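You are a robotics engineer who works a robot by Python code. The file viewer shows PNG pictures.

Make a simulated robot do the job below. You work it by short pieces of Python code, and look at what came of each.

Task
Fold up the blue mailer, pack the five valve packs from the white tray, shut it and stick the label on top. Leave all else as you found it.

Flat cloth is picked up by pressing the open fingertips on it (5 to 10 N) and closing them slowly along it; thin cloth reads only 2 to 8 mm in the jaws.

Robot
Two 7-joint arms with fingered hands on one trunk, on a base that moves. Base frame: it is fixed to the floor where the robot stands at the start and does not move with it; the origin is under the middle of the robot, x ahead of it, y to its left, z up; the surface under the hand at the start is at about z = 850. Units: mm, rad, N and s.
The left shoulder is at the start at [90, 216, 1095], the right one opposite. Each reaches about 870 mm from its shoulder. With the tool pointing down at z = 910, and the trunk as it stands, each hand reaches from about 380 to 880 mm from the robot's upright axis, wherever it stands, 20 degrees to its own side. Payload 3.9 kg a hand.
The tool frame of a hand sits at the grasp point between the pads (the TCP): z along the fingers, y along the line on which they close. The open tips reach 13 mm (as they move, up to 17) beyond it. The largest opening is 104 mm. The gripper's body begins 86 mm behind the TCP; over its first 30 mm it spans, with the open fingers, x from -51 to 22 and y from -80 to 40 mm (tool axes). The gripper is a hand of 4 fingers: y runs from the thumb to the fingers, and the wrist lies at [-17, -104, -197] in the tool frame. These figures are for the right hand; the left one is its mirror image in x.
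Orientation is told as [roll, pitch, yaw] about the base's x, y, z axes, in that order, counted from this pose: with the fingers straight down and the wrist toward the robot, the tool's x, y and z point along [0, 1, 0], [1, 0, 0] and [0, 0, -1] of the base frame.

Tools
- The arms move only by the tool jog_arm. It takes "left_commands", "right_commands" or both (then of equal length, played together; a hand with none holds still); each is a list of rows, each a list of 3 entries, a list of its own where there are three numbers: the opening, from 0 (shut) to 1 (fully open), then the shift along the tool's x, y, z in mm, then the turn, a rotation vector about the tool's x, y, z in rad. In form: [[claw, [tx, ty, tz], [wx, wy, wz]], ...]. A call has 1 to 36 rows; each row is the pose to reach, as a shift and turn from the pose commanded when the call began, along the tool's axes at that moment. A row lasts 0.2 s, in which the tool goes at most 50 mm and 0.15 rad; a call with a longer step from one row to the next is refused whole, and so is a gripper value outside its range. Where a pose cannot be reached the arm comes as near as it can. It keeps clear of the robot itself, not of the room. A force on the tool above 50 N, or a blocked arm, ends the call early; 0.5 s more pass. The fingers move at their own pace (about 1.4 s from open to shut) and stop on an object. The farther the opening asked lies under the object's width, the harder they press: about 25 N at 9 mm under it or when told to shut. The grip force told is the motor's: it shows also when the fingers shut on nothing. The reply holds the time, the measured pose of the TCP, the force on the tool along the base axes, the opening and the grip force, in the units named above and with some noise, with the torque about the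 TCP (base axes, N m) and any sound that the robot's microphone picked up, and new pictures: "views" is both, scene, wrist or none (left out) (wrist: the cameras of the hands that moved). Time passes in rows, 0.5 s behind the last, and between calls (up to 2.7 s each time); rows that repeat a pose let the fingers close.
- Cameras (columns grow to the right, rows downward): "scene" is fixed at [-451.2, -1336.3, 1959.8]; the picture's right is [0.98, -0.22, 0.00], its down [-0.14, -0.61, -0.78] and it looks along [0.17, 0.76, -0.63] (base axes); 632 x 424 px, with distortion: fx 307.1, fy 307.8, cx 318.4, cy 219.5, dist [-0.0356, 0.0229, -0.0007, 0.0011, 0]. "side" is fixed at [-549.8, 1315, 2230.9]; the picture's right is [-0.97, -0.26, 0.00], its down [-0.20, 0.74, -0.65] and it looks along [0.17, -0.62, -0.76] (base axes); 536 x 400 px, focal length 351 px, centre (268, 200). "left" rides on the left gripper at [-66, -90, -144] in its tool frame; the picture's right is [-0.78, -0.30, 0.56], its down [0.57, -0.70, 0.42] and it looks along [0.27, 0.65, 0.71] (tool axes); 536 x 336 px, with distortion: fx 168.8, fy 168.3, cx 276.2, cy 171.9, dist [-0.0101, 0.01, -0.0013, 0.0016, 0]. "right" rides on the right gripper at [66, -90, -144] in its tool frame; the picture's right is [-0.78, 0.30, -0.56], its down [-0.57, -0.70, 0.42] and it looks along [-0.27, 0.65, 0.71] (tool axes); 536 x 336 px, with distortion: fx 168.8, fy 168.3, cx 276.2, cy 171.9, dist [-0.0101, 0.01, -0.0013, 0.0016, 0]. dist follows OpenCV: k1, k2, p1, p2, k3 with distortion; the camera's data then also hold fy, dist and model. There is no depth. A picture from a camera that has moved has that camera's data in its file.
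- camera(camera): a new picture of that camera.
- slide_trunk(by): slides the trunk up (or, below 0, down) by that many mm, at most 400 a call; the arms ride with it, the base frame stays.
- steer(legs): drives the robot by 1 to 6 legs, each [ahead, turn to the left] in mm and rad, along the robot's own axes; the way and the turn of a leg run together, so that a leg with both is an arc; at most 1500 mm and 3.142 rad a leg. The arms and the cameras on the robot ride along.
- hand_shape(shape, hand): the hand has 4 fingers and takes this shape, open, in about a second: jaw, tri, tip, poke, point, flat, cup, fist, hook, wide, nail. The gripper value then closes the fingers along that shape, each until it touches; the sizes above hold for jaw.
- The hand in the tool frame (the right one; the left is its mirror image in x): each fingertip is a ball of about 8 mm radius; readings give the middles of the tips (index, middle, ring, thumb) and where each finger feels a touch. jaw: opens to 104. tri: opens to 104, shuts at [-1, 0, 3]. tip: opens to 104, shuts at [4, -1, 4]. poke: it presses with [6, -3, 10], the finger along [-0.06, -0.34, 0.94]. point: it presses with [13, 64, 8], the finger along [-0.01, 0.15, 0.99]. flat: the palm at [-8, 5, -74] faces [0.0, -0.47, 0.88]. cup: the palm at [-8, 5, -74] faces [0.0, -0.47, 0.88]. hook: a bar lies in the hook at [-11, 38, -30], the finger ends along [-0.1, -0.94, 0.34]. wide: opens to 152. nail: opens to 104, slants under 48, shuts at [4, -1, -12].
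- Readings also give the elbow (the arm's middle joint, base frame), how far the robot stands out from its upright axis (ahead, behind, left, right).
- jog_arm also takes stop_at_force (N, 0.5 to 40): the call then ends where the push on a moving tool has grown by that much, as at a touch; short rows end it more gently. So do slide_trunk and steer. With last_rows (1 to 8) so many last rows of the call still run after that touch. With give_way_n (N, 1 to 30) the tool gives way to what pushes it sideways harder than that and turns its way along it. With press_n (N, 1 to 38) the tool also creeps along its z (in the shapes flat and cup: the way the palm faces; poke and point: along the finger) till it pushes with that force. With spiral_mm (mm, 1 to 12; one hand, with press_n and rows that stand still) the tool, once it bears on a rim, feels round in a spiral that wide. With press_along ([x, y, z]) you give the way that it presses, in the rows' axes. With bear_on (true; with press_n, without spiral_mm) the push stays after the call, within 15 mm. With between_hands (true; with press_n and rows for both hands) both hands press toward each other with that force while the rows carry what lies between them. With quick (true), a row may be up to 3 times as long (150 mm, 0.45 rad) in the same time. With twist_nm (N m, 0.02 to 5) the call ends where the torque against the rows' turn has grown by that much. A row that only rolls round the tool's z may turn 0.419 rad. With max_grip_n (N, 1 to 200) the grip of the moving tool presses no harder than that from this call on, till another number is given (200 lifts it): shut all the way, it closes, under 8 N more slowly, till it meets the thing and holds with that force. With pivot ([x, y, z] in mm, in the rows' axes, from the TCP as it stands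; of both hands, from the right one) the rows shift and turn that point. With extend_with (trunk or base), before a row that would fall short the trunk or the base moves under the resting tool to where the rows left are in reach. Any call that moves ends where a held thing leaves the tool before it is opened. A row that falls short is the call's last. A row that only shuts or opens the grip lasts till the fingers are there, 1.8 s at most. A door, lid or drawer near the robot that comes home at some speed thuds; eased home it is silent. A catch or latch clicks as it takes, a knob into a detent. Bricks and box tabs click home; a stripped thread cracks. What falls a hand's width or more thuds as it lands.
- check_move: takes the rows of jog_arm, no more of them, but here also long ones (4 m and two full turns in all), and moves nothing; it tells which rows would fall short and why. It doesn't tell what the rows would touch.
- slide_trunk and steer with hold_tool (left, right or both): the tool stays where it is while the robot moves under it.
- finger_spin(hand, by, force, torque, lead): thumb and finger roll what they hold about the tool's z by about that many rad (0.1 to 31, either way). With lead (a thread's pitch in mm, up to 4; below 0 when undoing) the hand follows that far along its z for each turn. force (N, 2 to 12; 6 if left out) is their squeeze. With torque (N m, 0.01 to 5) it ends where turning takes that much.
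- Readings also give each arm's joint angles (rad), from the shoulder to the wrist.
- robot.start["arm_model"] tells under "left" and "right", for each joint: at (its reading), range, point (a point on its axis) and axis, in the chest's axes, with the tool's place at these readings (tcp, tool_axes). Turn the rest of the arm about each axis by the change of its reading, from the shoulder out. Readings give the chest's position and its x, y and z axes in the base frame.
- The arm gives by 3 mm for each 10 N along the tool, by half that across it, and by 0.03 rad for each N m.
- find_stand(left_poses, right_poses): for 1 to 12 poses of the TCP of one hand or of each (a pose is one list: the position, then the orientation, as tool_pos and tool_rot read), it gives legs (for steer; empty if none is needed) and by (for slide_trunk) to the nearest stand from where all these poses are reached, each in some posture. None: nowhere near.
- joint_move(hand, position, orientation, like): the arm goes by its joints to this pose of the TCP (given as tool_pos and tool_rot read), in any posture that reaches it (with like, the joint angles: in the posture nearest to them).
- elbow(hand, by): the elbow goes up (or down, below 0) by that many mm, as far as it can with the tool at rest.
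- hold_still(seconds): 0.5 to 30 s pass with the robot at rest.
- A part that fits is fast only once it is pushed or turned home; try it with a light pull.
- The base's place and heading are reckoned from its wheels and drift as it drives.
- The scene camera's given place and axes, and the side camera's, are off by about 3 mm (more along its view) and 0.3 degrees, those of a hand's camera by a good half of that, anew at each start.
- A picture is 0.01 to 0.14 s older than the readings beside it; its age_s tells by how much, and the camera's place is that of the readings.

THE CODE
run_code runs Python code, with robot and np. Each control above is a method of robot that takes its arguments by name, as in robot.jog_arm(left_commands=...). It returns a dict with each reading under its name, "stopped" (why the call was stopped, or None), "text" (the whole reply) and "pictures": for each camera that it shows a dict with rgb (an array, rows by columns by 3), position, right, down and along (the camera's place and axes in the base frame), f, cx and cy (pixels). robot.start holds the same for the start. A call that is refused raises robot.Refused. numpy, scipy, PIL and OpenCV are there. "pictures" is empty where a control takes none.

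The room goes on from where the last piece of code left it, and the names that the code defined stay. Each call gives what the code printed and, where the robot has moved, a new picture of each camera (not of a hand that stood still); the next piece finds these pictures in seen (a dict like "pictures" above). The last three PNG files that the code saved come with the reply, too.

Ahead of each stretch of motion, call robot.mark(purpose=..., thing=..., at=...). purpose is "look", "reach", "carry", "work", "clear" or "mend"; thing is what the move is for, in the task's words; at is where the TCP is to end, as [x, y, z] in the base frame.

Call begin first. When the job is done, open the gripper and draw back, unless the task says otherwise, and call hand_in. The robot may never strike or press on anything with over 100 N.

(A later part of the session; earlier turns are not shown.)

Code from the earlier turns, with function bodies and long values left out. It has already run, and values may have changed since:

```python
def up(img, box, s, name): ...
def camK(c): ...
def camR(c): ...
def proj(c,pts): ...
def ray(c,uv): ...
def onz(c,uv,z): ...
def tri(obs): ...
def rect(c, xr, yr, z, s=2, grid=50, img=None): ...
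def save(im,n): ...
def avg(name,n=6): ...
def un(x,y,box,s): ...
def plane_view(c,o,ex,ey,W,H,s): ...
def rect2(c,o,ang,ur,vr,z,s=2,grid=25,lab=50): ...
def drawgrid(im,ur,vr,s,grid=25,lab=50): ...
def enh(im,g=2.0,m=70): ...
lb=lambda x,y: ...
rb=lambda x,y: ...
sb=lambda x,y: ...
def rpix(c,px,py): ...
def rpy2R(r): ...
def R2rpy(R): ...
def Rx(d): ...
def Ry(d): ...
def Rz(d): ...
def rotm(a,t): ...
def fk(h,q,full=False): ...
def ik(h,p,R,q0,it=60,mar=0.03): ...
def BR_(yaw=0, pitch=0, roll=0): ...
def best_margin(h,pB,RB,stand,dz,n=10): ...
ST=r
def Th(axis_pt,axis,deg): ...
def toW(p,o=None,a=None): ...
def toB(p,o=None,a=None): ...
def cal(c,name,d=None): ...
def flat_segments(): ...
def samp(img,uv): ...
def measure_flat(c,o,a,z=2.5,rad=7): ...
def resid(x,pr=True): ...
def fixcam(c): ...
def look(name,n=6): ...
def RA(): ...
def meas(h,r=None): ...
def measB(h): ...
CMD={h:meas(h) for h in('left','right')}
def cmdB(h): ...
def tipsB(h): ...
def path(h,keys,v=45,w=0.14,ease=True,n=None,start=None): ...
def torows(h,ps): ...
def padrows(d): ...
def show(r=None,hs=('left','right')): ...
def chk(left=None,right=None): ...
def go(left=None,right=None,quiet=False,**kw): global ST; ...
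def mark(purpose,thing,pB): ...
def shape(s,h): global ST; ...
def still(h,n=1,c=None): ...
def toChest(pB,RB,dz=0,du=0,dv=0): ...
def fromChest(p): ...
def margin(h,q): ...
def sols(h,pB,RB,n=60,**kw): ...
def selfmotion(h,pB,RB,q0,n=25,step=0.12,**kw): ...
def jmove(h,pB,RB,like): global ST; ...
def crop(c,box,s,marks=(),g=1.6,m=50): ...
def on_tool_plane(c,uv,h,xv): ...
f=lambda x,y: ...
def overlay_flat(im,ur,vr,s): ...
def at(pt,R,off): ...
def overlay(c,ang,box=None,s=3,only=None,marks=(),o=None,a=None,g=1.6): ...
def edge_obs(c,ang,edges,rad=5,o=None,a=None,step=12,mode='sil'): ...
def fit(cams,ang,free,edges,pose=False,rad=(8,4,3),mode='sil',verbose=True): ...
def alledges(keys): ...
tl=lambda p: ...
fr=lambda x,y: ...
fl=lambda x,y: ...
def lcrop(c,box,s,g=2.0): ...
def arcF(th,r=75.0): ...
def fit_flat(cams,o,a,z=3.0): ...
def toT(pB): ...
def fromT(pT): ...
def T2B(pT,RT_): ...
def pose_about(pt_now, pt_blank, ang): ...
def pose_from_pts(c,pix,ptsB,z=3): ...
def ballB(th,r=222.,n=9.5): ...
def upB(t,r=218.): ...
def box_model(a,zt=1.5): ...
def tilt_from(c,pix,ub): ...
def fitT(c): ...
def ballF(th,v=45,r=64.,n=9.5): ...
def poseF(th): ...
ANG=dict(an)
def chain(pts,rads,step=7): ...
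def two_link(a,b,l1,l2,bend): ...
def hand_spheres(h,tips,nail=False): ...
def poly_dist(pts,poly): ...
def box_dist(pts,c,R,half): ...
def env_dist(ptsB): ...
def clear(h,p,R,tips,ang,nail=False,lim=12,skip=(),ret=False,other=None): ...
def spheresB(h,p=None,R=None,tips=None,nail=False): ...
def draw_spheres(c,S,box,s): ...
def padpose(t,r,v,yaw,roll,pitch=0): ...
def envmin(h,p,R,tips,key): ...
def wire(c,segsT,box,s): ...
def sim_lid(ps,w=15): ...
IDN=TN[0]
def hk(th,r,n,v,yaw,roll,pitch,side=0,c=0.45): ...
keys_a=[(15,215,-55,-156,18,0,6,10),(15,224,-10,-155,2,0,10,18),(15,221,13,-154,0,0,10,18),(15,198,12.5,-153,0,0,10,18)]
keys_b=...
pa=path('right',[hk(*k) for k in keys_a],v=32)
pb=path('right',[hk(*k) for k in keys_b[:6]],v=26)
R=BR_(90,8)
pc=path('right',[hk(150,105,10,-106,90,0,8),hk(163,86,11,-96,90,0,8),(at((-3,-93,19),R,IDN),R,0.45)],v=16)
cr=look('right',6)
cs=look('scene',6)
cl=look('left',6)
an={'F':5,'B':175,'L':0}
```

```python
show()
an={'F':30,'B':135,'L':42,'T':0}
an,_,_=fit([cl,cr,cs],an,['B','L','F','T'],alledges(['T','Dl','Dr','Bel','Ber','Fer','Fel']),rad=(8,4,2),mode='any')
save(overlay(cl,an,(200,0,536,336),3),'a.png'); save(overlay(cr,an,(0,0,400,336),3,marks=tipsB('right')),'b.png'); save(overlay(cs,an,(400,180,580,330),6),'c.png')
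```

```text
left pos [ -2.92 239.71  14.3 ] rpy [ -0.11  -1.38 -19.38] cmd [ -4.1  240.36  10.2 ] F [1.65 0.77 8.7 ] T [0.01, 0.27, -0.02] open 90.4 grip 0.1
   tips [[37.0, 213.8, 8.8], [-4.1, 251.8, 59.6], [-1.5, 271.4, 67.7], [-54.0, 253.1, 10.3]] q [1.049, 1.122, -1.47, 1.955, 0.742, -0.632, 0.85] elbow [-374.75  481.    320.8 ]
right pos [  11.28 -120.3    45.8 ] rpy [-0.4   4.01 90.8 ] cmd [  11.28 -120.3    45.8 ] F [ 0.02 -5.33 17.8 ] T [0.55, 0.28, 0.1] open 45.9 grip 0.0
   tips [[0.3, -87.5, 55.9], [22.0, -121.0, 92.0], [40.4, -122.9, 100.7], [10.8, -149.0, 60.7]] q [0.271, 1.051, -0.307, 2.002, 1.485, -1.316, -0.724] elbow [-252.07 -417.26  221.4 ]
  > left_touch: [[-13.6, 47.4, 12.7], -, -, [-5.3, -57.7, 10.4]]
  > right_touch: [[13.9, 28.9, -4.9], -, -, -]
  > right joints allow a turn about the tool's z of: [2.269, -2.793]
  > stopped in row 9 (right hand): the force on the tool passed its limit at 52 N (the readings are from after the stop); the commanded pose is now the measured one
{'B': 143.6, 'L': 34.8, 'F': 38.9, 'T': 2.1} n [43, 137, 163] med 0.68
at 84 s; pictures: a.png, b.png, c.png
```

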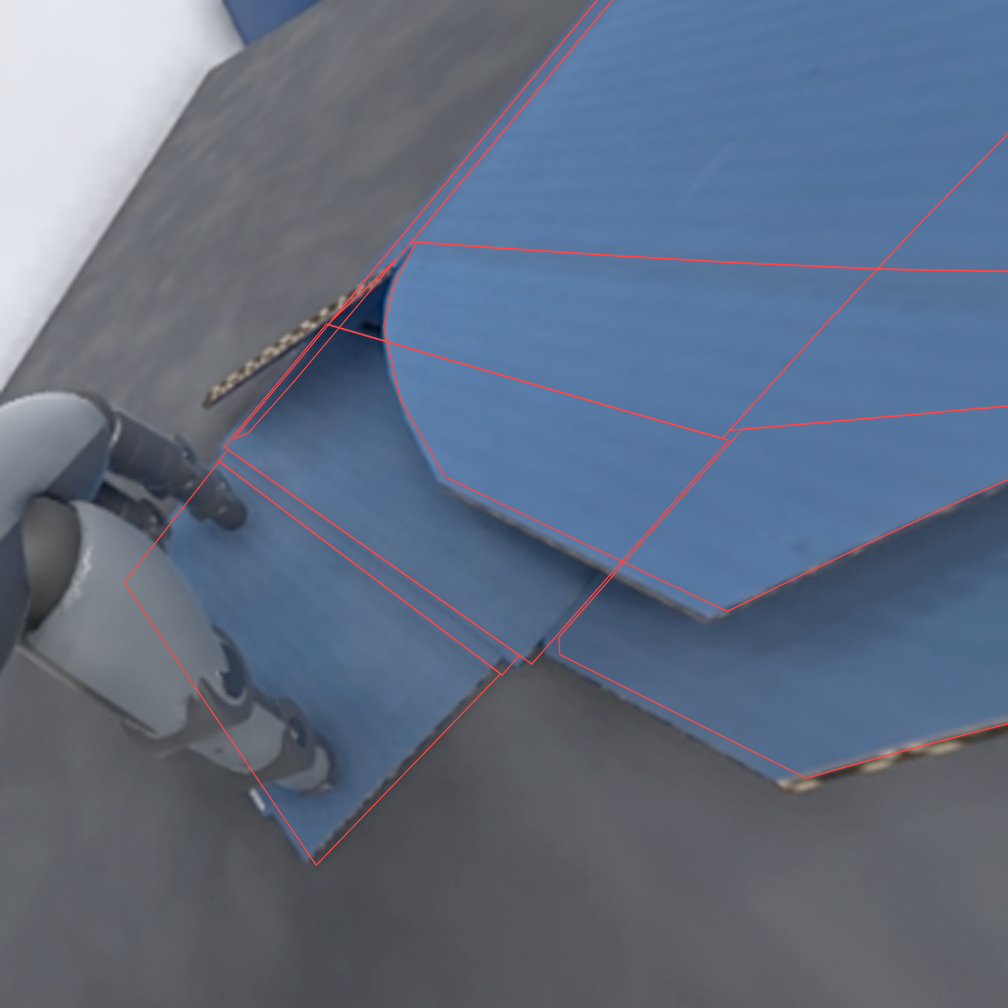

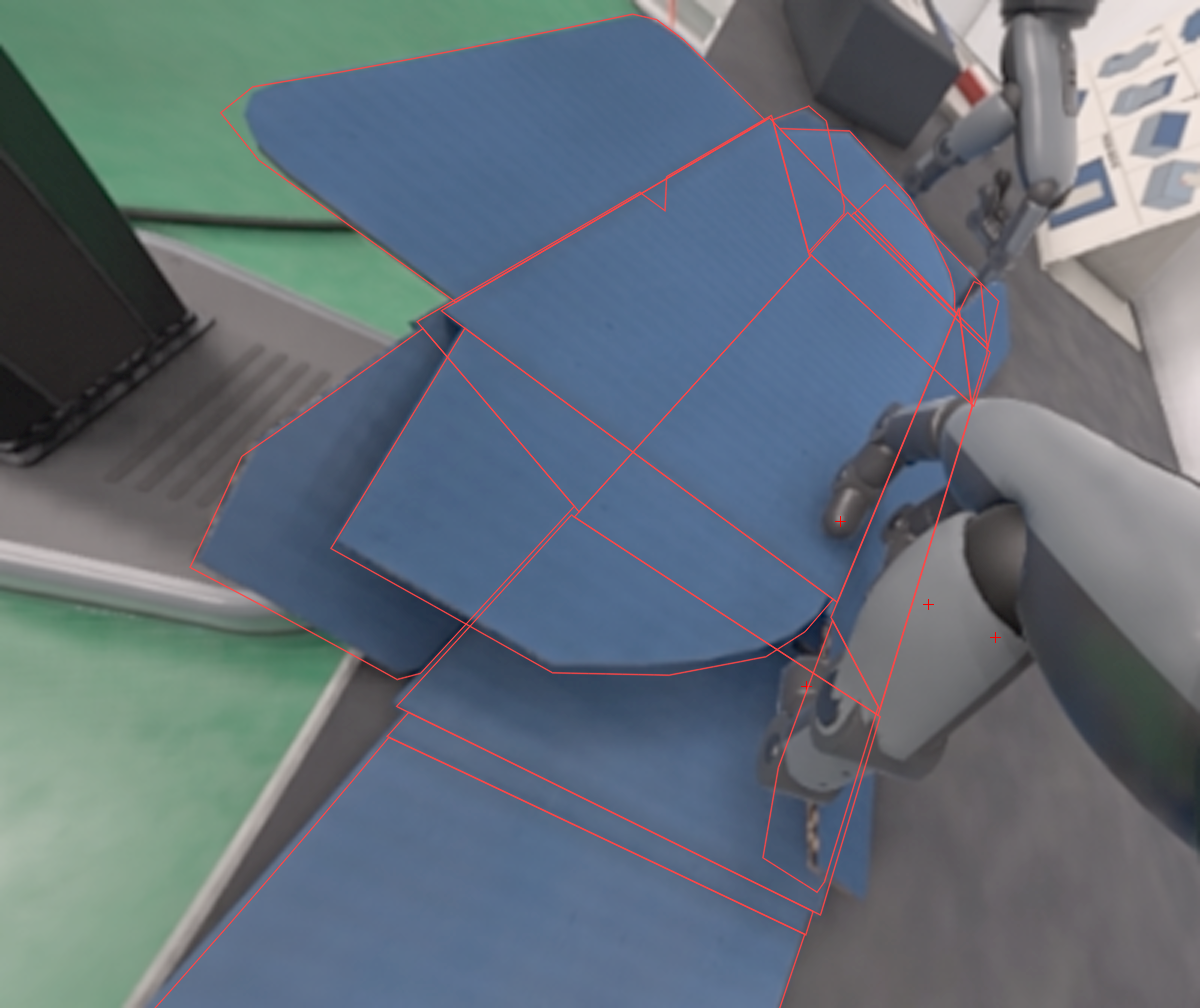

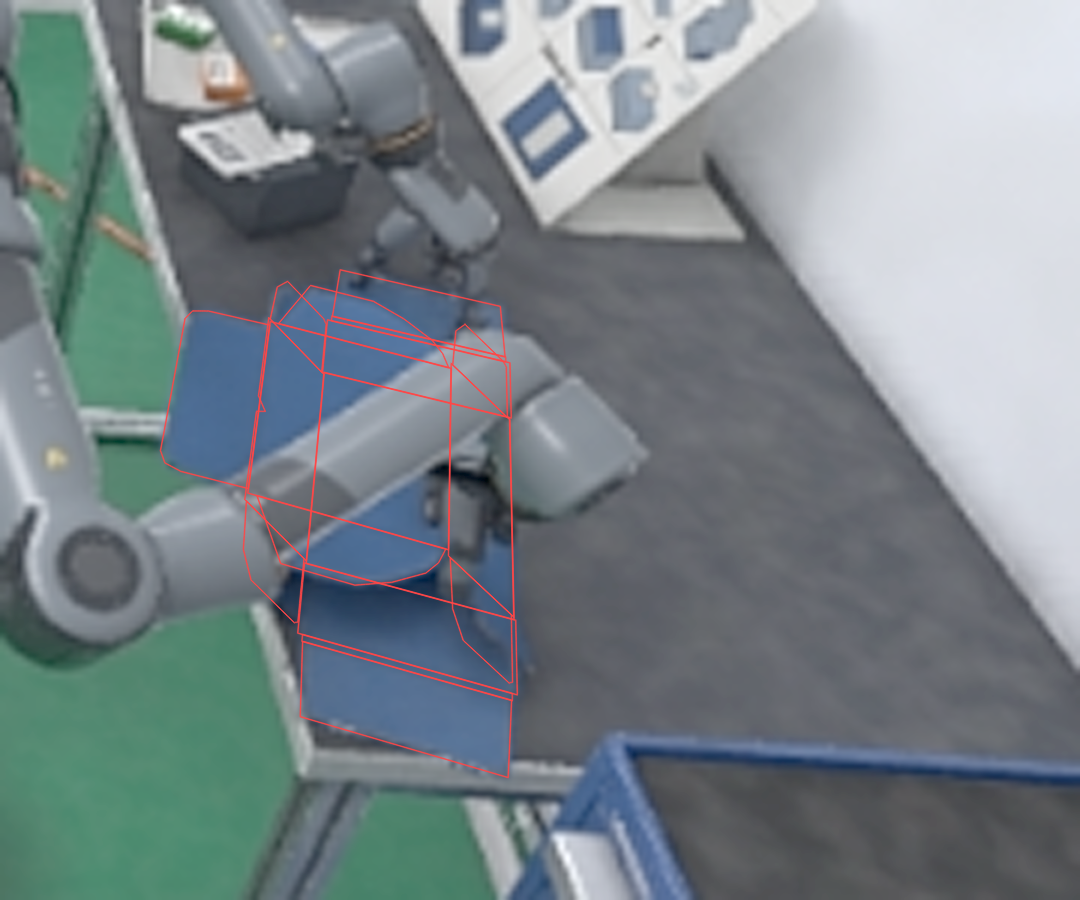

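```python
ST=robot.hold_still(seconds=6); print(ST['right_mean force'] if 'right_mean force' in ST else ST['text'])
CMD['right']=meas('right')
pb=path('right',[hk(147,104,10,-102,90,0,6),hk(130,128,9.5,-126,90,5,8),hk(108,148,9.5,-140,90,10,8),hk(88,155,9.5,-148,85,12,8),hk(70,158,9.5,-152,80,14,8)],v=24)
mark('clear','blue mailer',pb[-1][0])
go(right=pb); show(hs=('left',))
cr=look('right',6); cs=look('scene',6); cl=look('left',6); cd=look('side',6)
an,_,_=fit([cl,cr,cs],{'F':60,'B':70,'L':20},['B','L','F'],alledges(['T','Dl','Dr','Fer','Fel','F']),rad=(10,5,2))
save(overlay(cl,an,(200,0,536,336),3),'a.png'); save(overlay(cr,an,None,2,marks=tipsB('right')),'b.png'); save(overlay(cs,an,(400,170,580,330),6),'c.png')
```

```text
[0.24, 3.33, 10.68]
right pos [ 143.12 -187.21  134.5 ] rpy [14.21 11.06 82.09] cmd [ 142.22 -184.11  138.38] F [0.8  0.07 0.  ] T [0.01, 0.01, 0.02] open 46.2 grip 0.1
   tips [[140.0, -155.0, 141.4], [165.4, -186.3, 176.4], [185.0, -191.0, 180.5], [141.2, -215.8, 153.4]] q [0.887, 0.932, -0.429, 1.18, 1.588, -1.735, -0.77] elbow [-142.34 -339.1   286.6 ]
  > left_touch: [[-15.1, 53.4, 10.9], -, -, [-2.5, -61.7, 8.3]]
  > right joints allow a turn about the tool's z of: [3.491, -0.524]
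left pos [ -2.52 240.35  12.7 ] rpy [ -0.29  -1.38 -19.09] cmd [ -4.1  240.36  10.2 ] F [-1.07  0.85  8.3 ] T [-0.09, -0.01, -0.03] open 87.4 grip 0.0
   tips [[40.2, 213.7, 9.4], [-3.7, 252.5, 57.9], [-1.2, 272.2, 66.0], [-56.4, 258.0, 10.5]] q [1.044, 1.121, -1.468, 1.955, 0.733, -0.635, 0.859] elbow [-373.6   482.15  319.8 ]
  > left_touch: [[-15.1, 53.4, 10.9], -, -, [-2.5, -61.7, 8.3]]
  > right joints allow a turn about the tool's z of: [3.491, -0.524]
{'B': 83.8, 'L': 0.1, 'F': 44.6} n [5, 21, 18] med 0.24
at 95 s; pictures: scene, right, left, side, a.png, b.png, c.png
```

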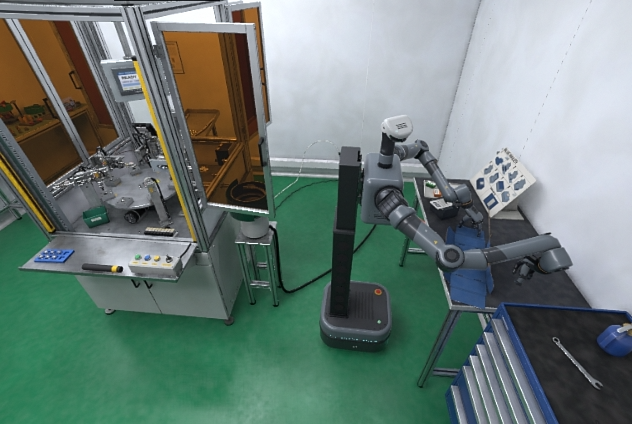

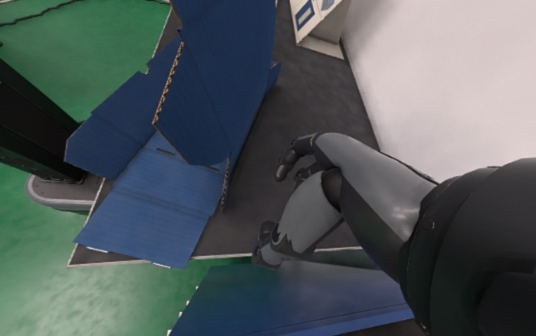

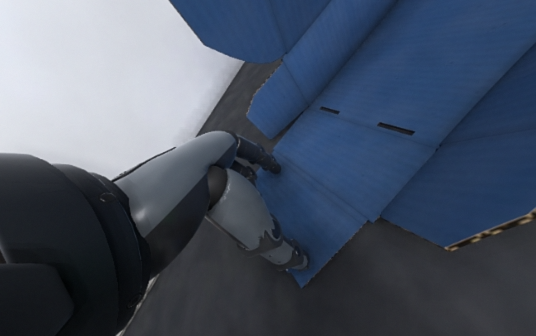

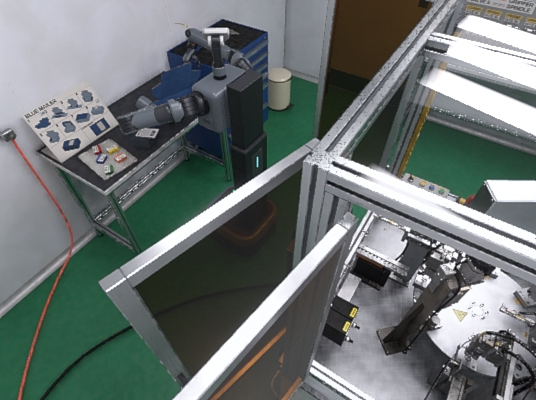

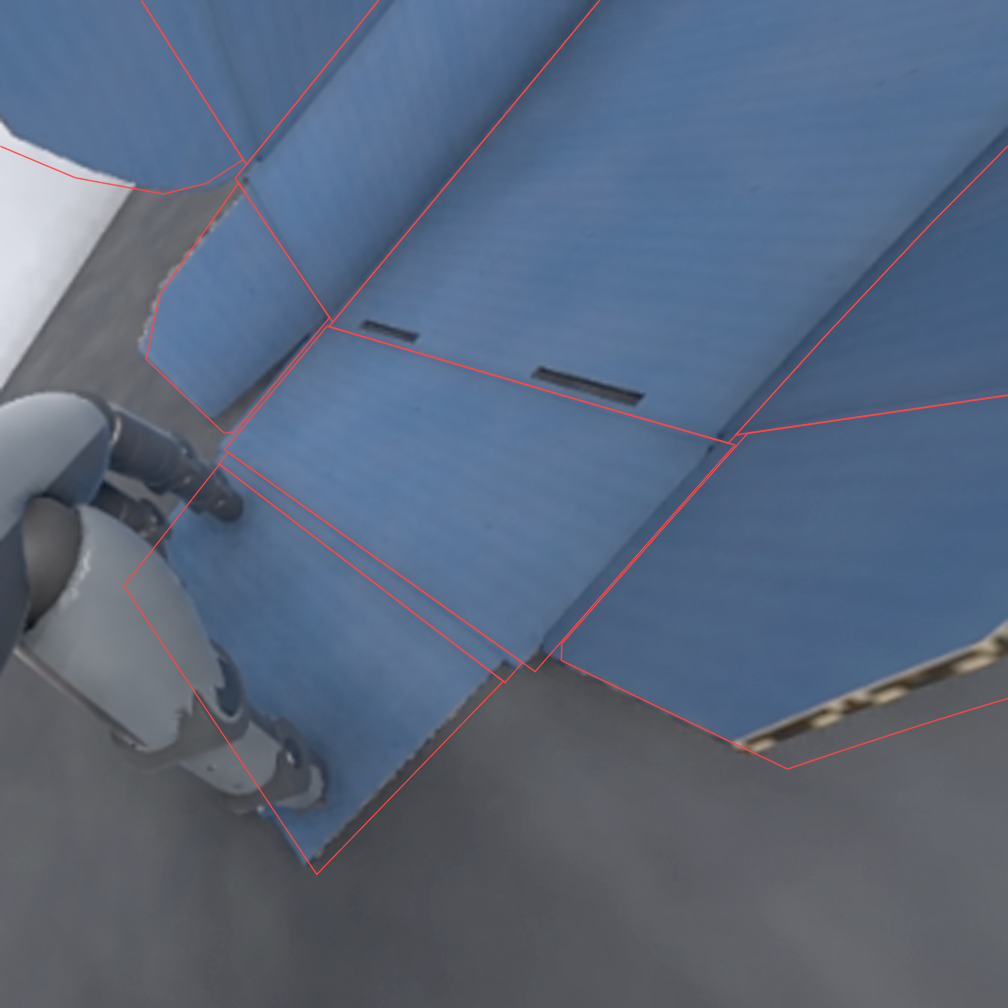

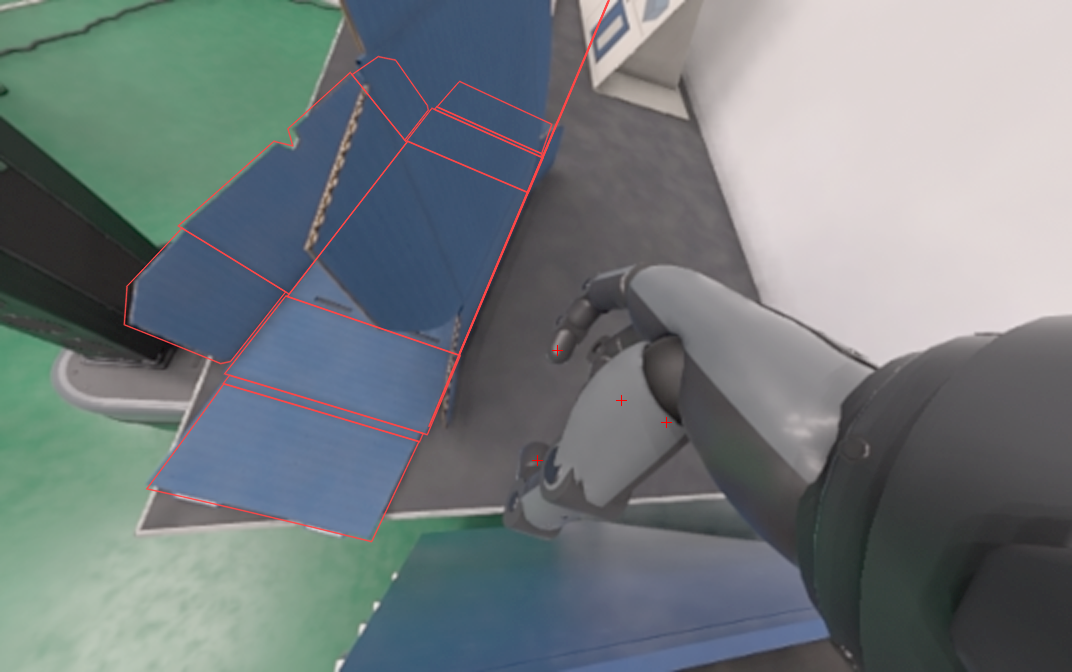

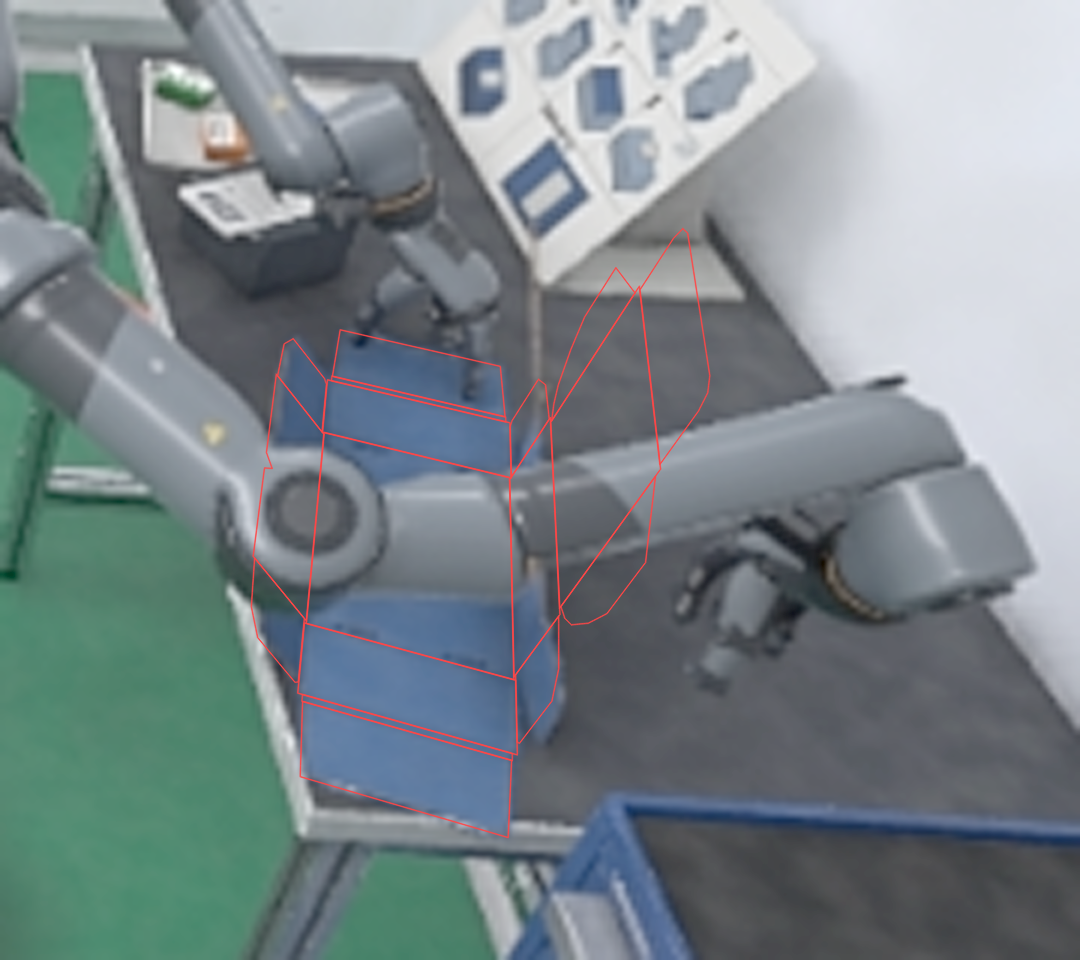

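```python
import inspect
sc=look('scene',10); sd=look('side',10); lc=look('left',6); rc=look('right',6)
ANG=dict(F=48,B=82,L=22,Bel=-10,Ber=-10)
b1=proj(sc,toW(np.array([0,0,50.]))).ravel(); b2=proj(sd,toW(np.array([0,0,50.]))).ravel(); print(b1,b2)
bx1=(int(b1[0]-90),int(b1[1]-80),int(b1[0]+90),int(b1[1]+70)); bx2=(int(b2[0]-70),int(b2[1]-55),int(b2[0]+70),int(b2[1]+55))
save(np.hstack([crop(sc,bx1,5),overlay(sc,ANG,bx1,5)]),'a.png')
save(np.hstack([crop(sd,bx2,6),overlay(sd,ANG,bx2,6)]),'b.png')
save(np.vstack([np.hstack([crop(lc,(0,0,536,336),2),crop(rc,(0,0,536,336),2)]),np.hstack([overlay(lc,ANG,None,2),overlay(rc,ANG,None,2)])]),'c.png')
```

```text
[471.26 253.79] [183.83  99.95]
at 97 s; pictures: a.png, b.png
```

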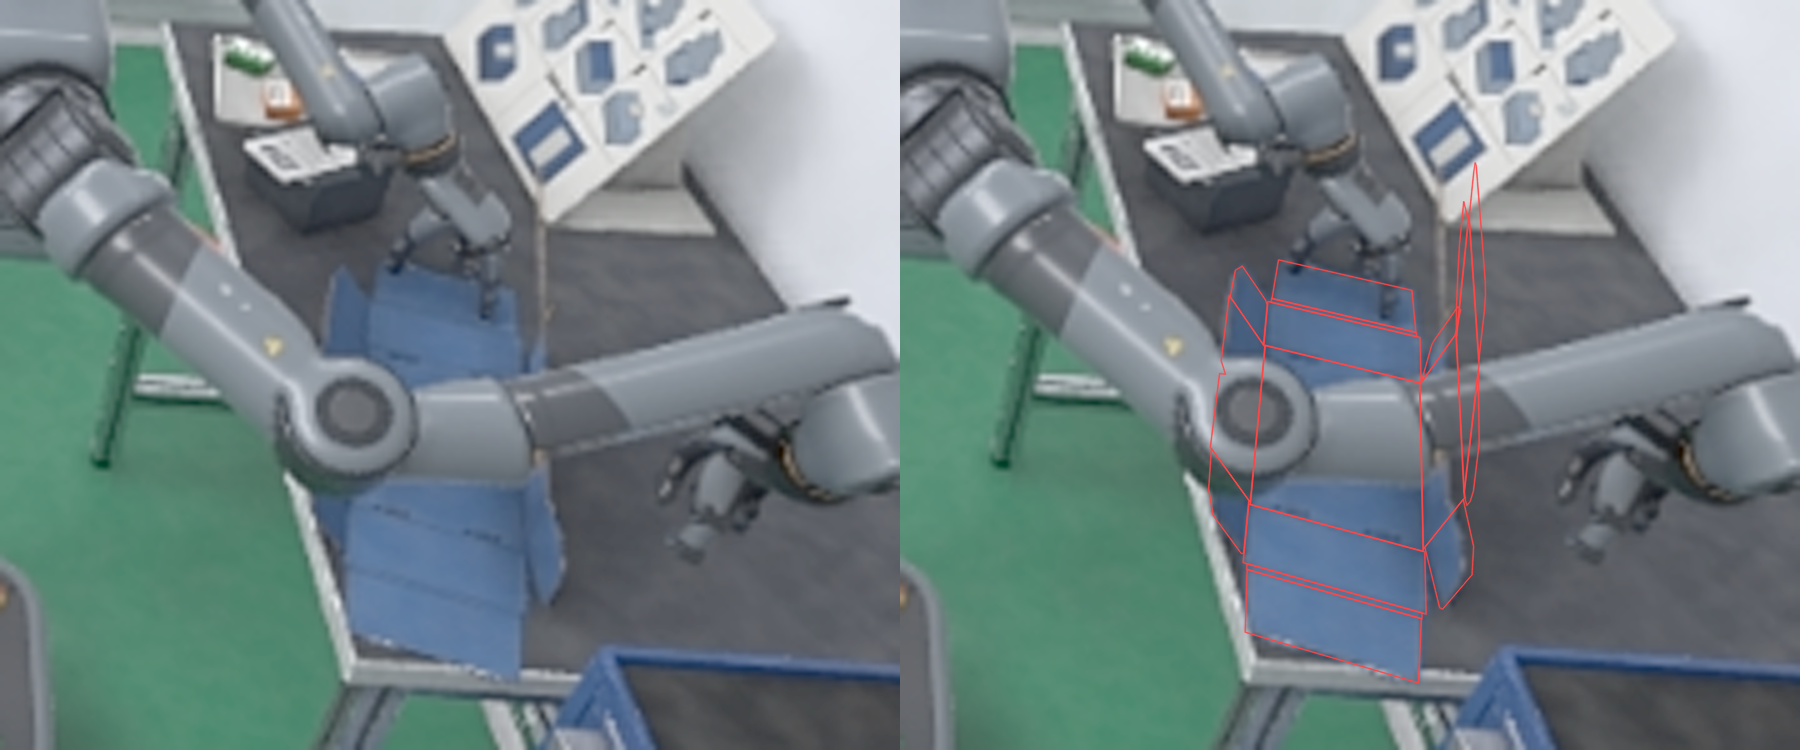

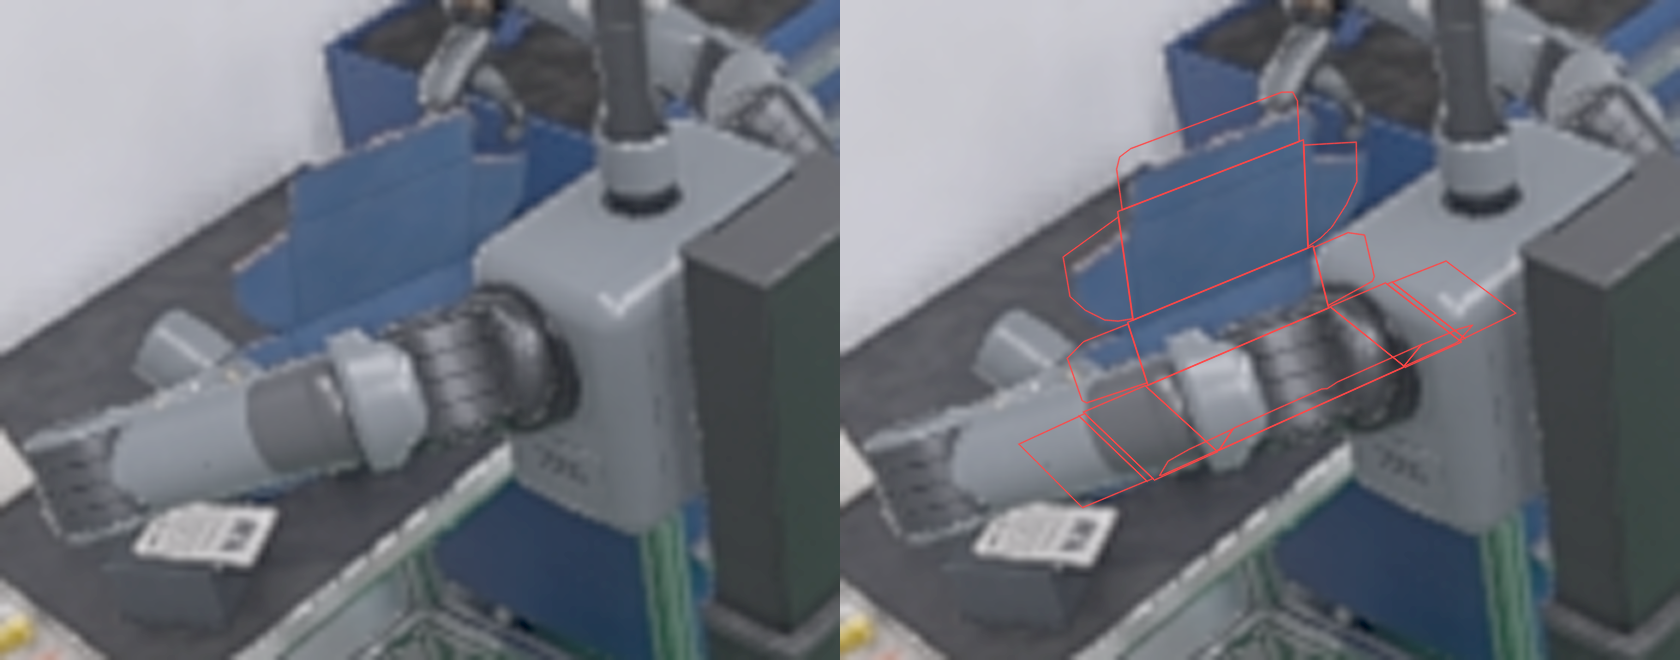

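```python
ANG=dict(F=48,B=84,L=28,Bel=-5,Ber=-5)
save(np.vstack([crop(lc,(0,0,536,336),2),overlay(lc,ANG,None,2)]),'a.png')
save(np.vstack([crop(rc,(0,0,536,336),2),overlay(rc,ANG,None,2)]),'b.png')
save(np.hstack([overlay(sc,ANG,bx1,4),overlay(sd,ANG,bx2,6)[:600]]),'c.png')
show()
```

```text
left pos [ -2.52 240.35  12.7 ] rpy [ -0.29  -1.38 -19.09] cmd [ -4.1  240.36  10.2 ] F [-1.07  0.85  8.3 ] T [-0.09, -0.01, -0.03] open 87.4 grip 0.0
   tips [[40.2, 213.7, 9.4], [-3.7, 252.5, 57.9], [-1.2, 272.2, 66.0], [-56.4, 258.0, 10.5]] q [1.044, 1.121, -1.468, 1.955, 0.733, -0.635, 0.859] elbow [-373.6   482.15  319.8 ]
right pos [ 143.12 -187.21  134.5 ] rpy [14.21 11.06 82.09] cmd [ 142.22 -184.11  138.38] F [0.8  0.07 0.  ] T [0.01, 0.01, 0.02] open 46.2 grip 0.1
   tips [[140.0, -155.0, 141.4], [165.4, -186.3, 176.4], [185.0, -191.0, 180.5], [141.2, -215.8, 153.4]] q [0.887, 0.932, -0.429, 1.18, 1.588, -1.735, -0.77] elbow [-142.34 -339.1   286.6 ]
  > left_touch: [[-15.1, 53.4, 10.9], -, -, [-2.5, -61.7, 8.3]]
  > right joints allow a turn about the tool's z of: [3.491, -0.524]
at 97 s; pictures: a.png, b.png, c.png
```

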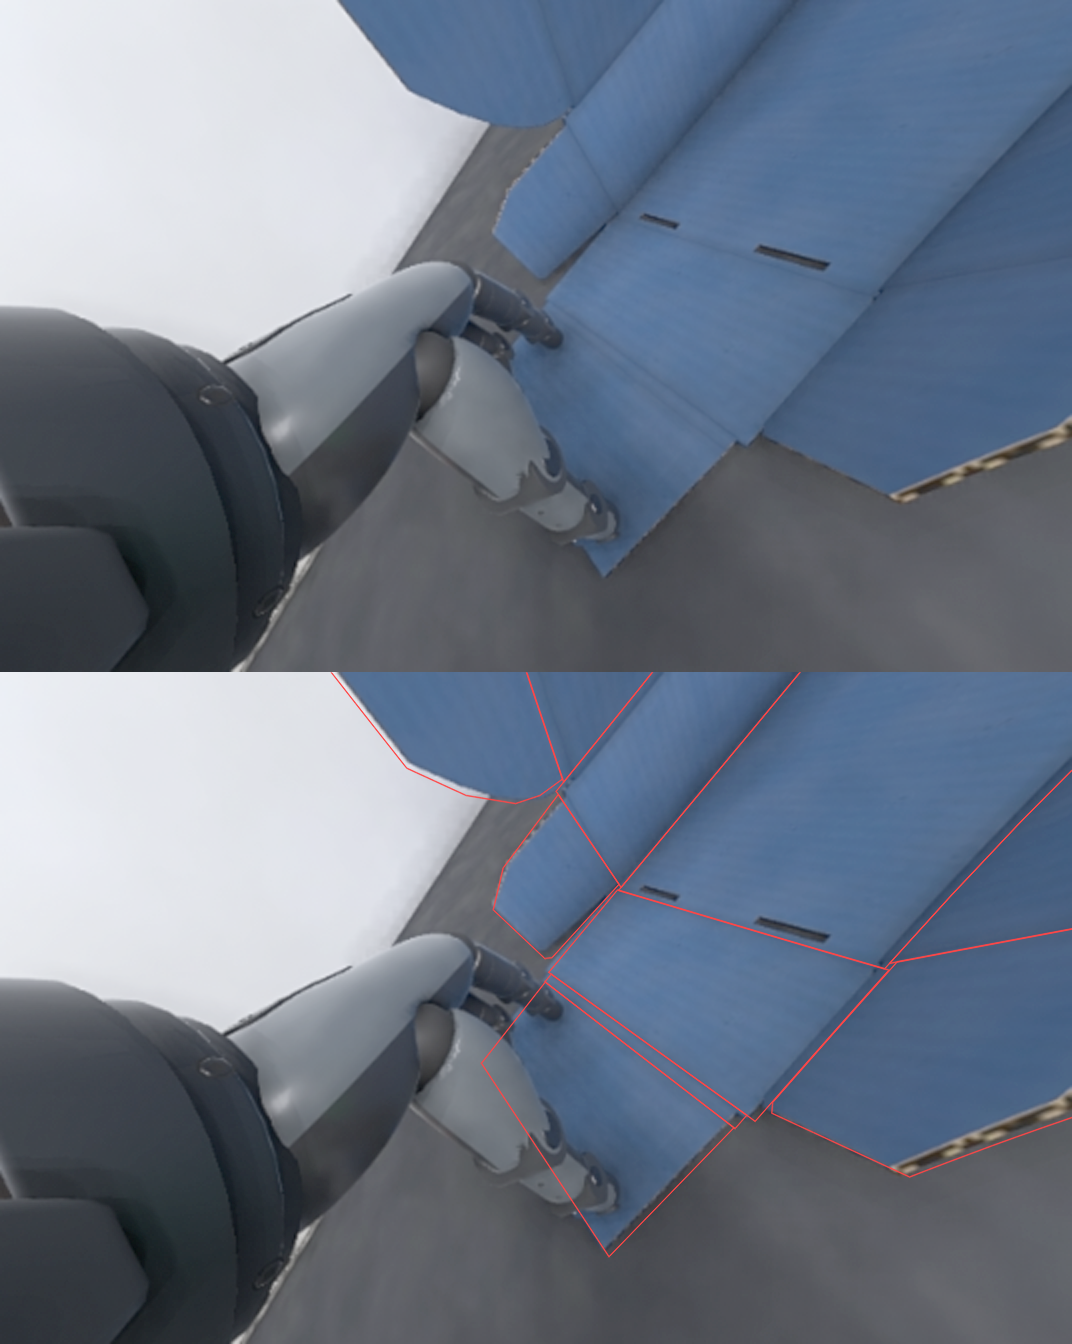

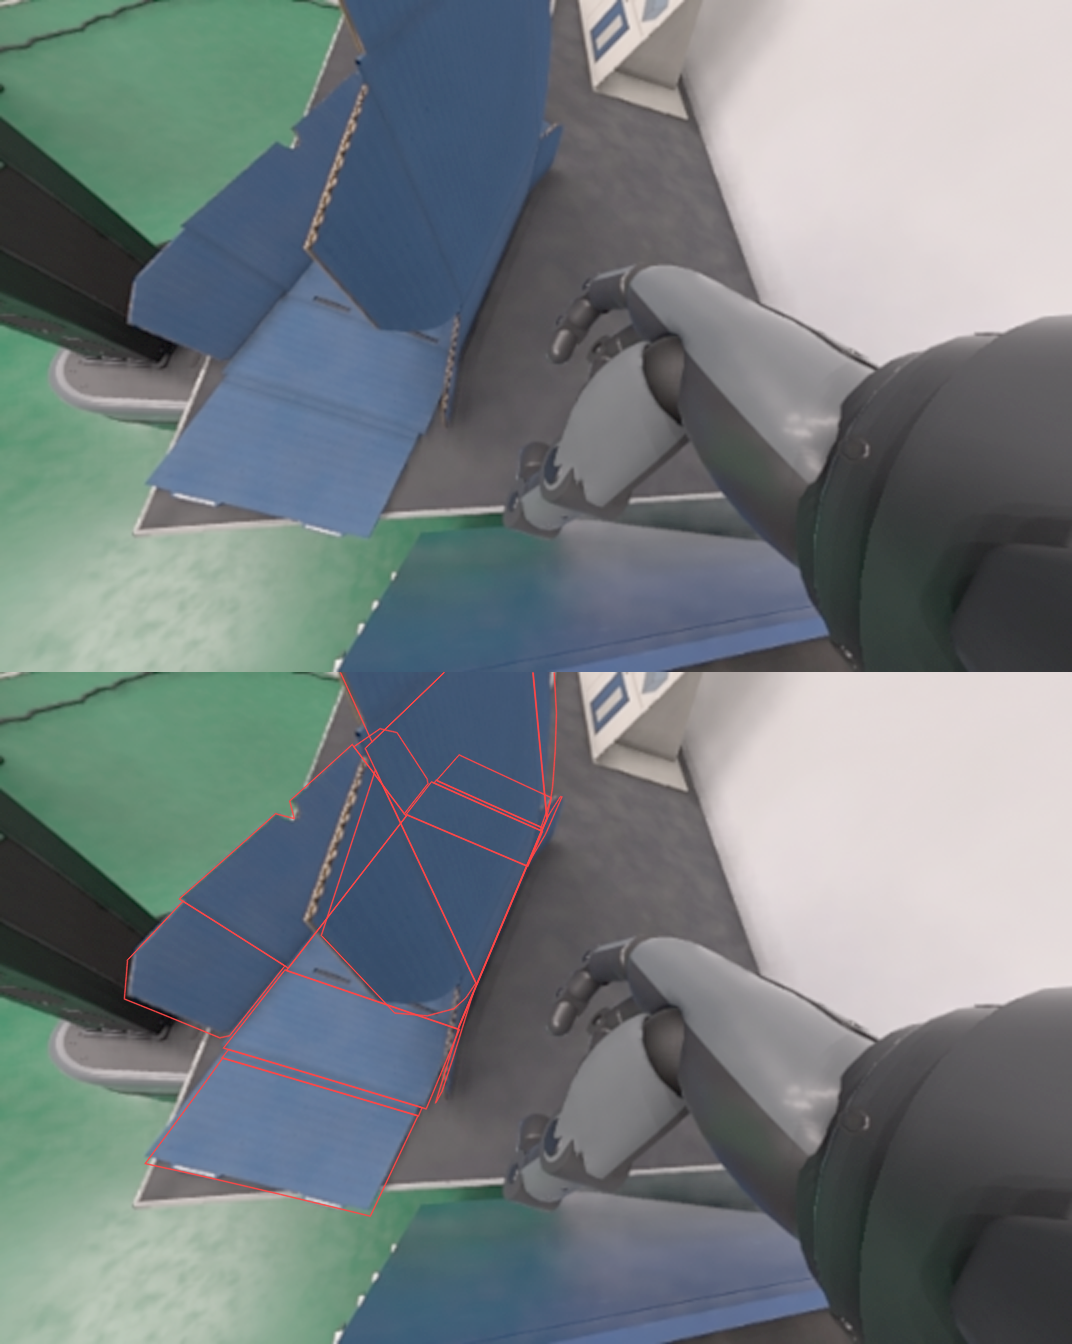

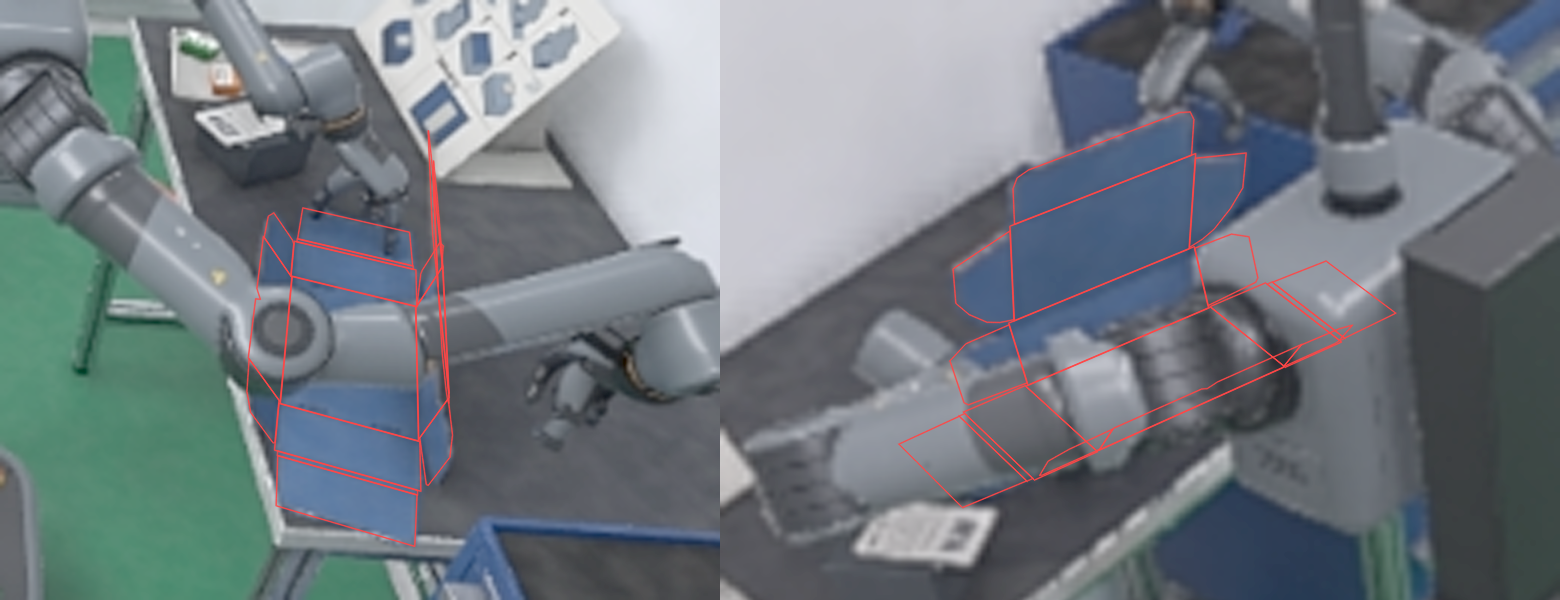

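```python
E=alledges(['F','Fel','Fer','Sl','Sr','Il','Ir','Bel','Ber','Dl','Dr','T','L','B'])
ANG=dict(F=48,B=84,L=29,Bel=-5,Ber=-8,Dl=0,Dr=0,T=0,Fel=0,Fer=0)
a1,o1,aa1=fit([lc,rc,sd,sc],ANG,['F','B','L','Bel','Ber','T','Fel','Fer','Dl','Dr'],E,pose=True,rad=(6,4,2.5))
save(np.vstack([overlay(lc,a1,(150,0,536,300),3,o=o1,a=aa1)]),'a.png')
save(np.vstack([overlay(rc,a1,(50,0,330,290),3,o=o1,a=aa1)]),'b.png')
```

```text
{'F': 43.8, 'B': 83.8, 'L': 28.8, 'Bel': -8.1, 'Ber': -8.8, 'T': -6.9, 'Fel': 4.5, 'Fer': 8.0, 'Dl': 4.4, 'Dr': 15.1} n [25, 125, 44, 73] med 0.37 ('pose', array([ 0.09, -0.1 ]), np.float64(-0.66))
at 97 s; pictures: a.png, b.png
```

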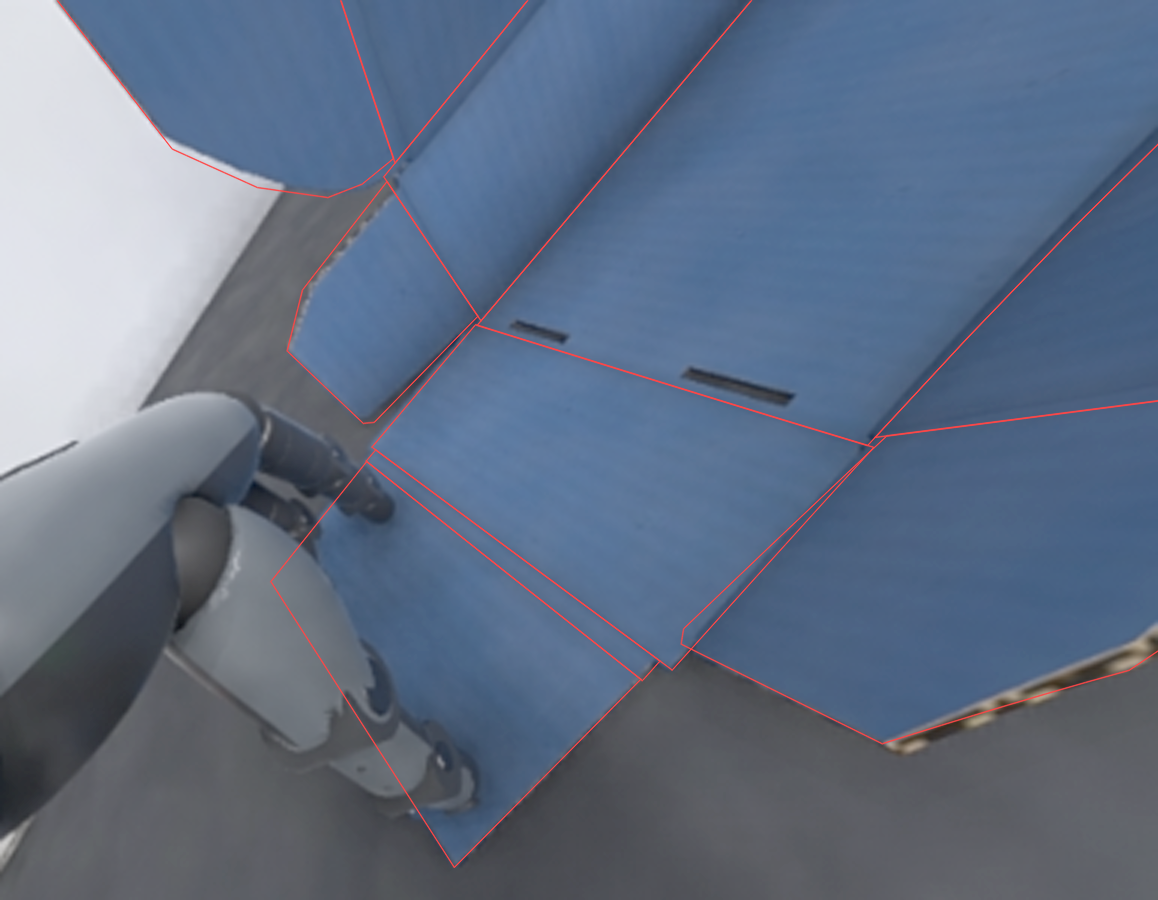

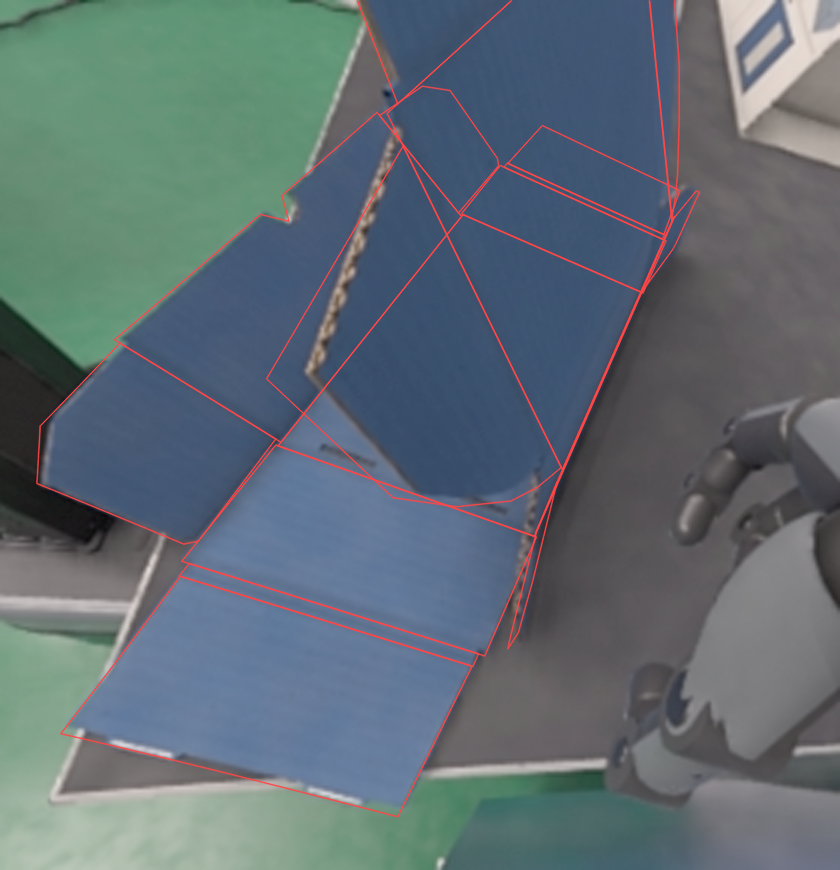

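```python
ANG=dict(F=48,B=85,L=29,Bel=-4,Ber=-4)
a1,o1,aa1=fit([lc,rc,sd,sc],ANG,['F','B','L','Bel','Ber'],E,pose=True,rad=(7,4,2.5))
for cs in ([rc],[lc],[sd,sc]): fit(cs,a1,['F','B','L'],E,pose=True,rad=(5,3))
save(np.vstack([overlay(lc,a1,(150,0,536,300),3,o=o1,a=aa1)]),'a.png')
save(np.vstack([overlay(rc,a1,(50,0,330,290),3,o=o1,a=aa1)]),'b.png')
```

```text
{'F': 48.3, 'B': 83.9, 'L': 29.3, 'Bel': -7.9, 'Ber': -1.0} n [28, 125, 41, 73] med 0.43 ('pose', array([ 0.05, -0.99]), np.float64(-0.67))
{'F': 52.9, 'B': 83.4, 'L': 32.5} n [142] med 0.24 ('pose', array([-0.61,  2.39]), np.float64(-0.5))
{'F': 48.0, 'B': 92.1, 'L': 17.0} n [33] med 0.2 ('pose', array([ 1.33, -0.45]), np.float64(-0.44))
{'F': 44.3, 'B': 89.9, 'L': 19.5} n [48, 86] med 0.38 ('pose', array([0.84, 0.44]), np.float64(-0.39))
at 97 s; pictures: a.png, b.png
```

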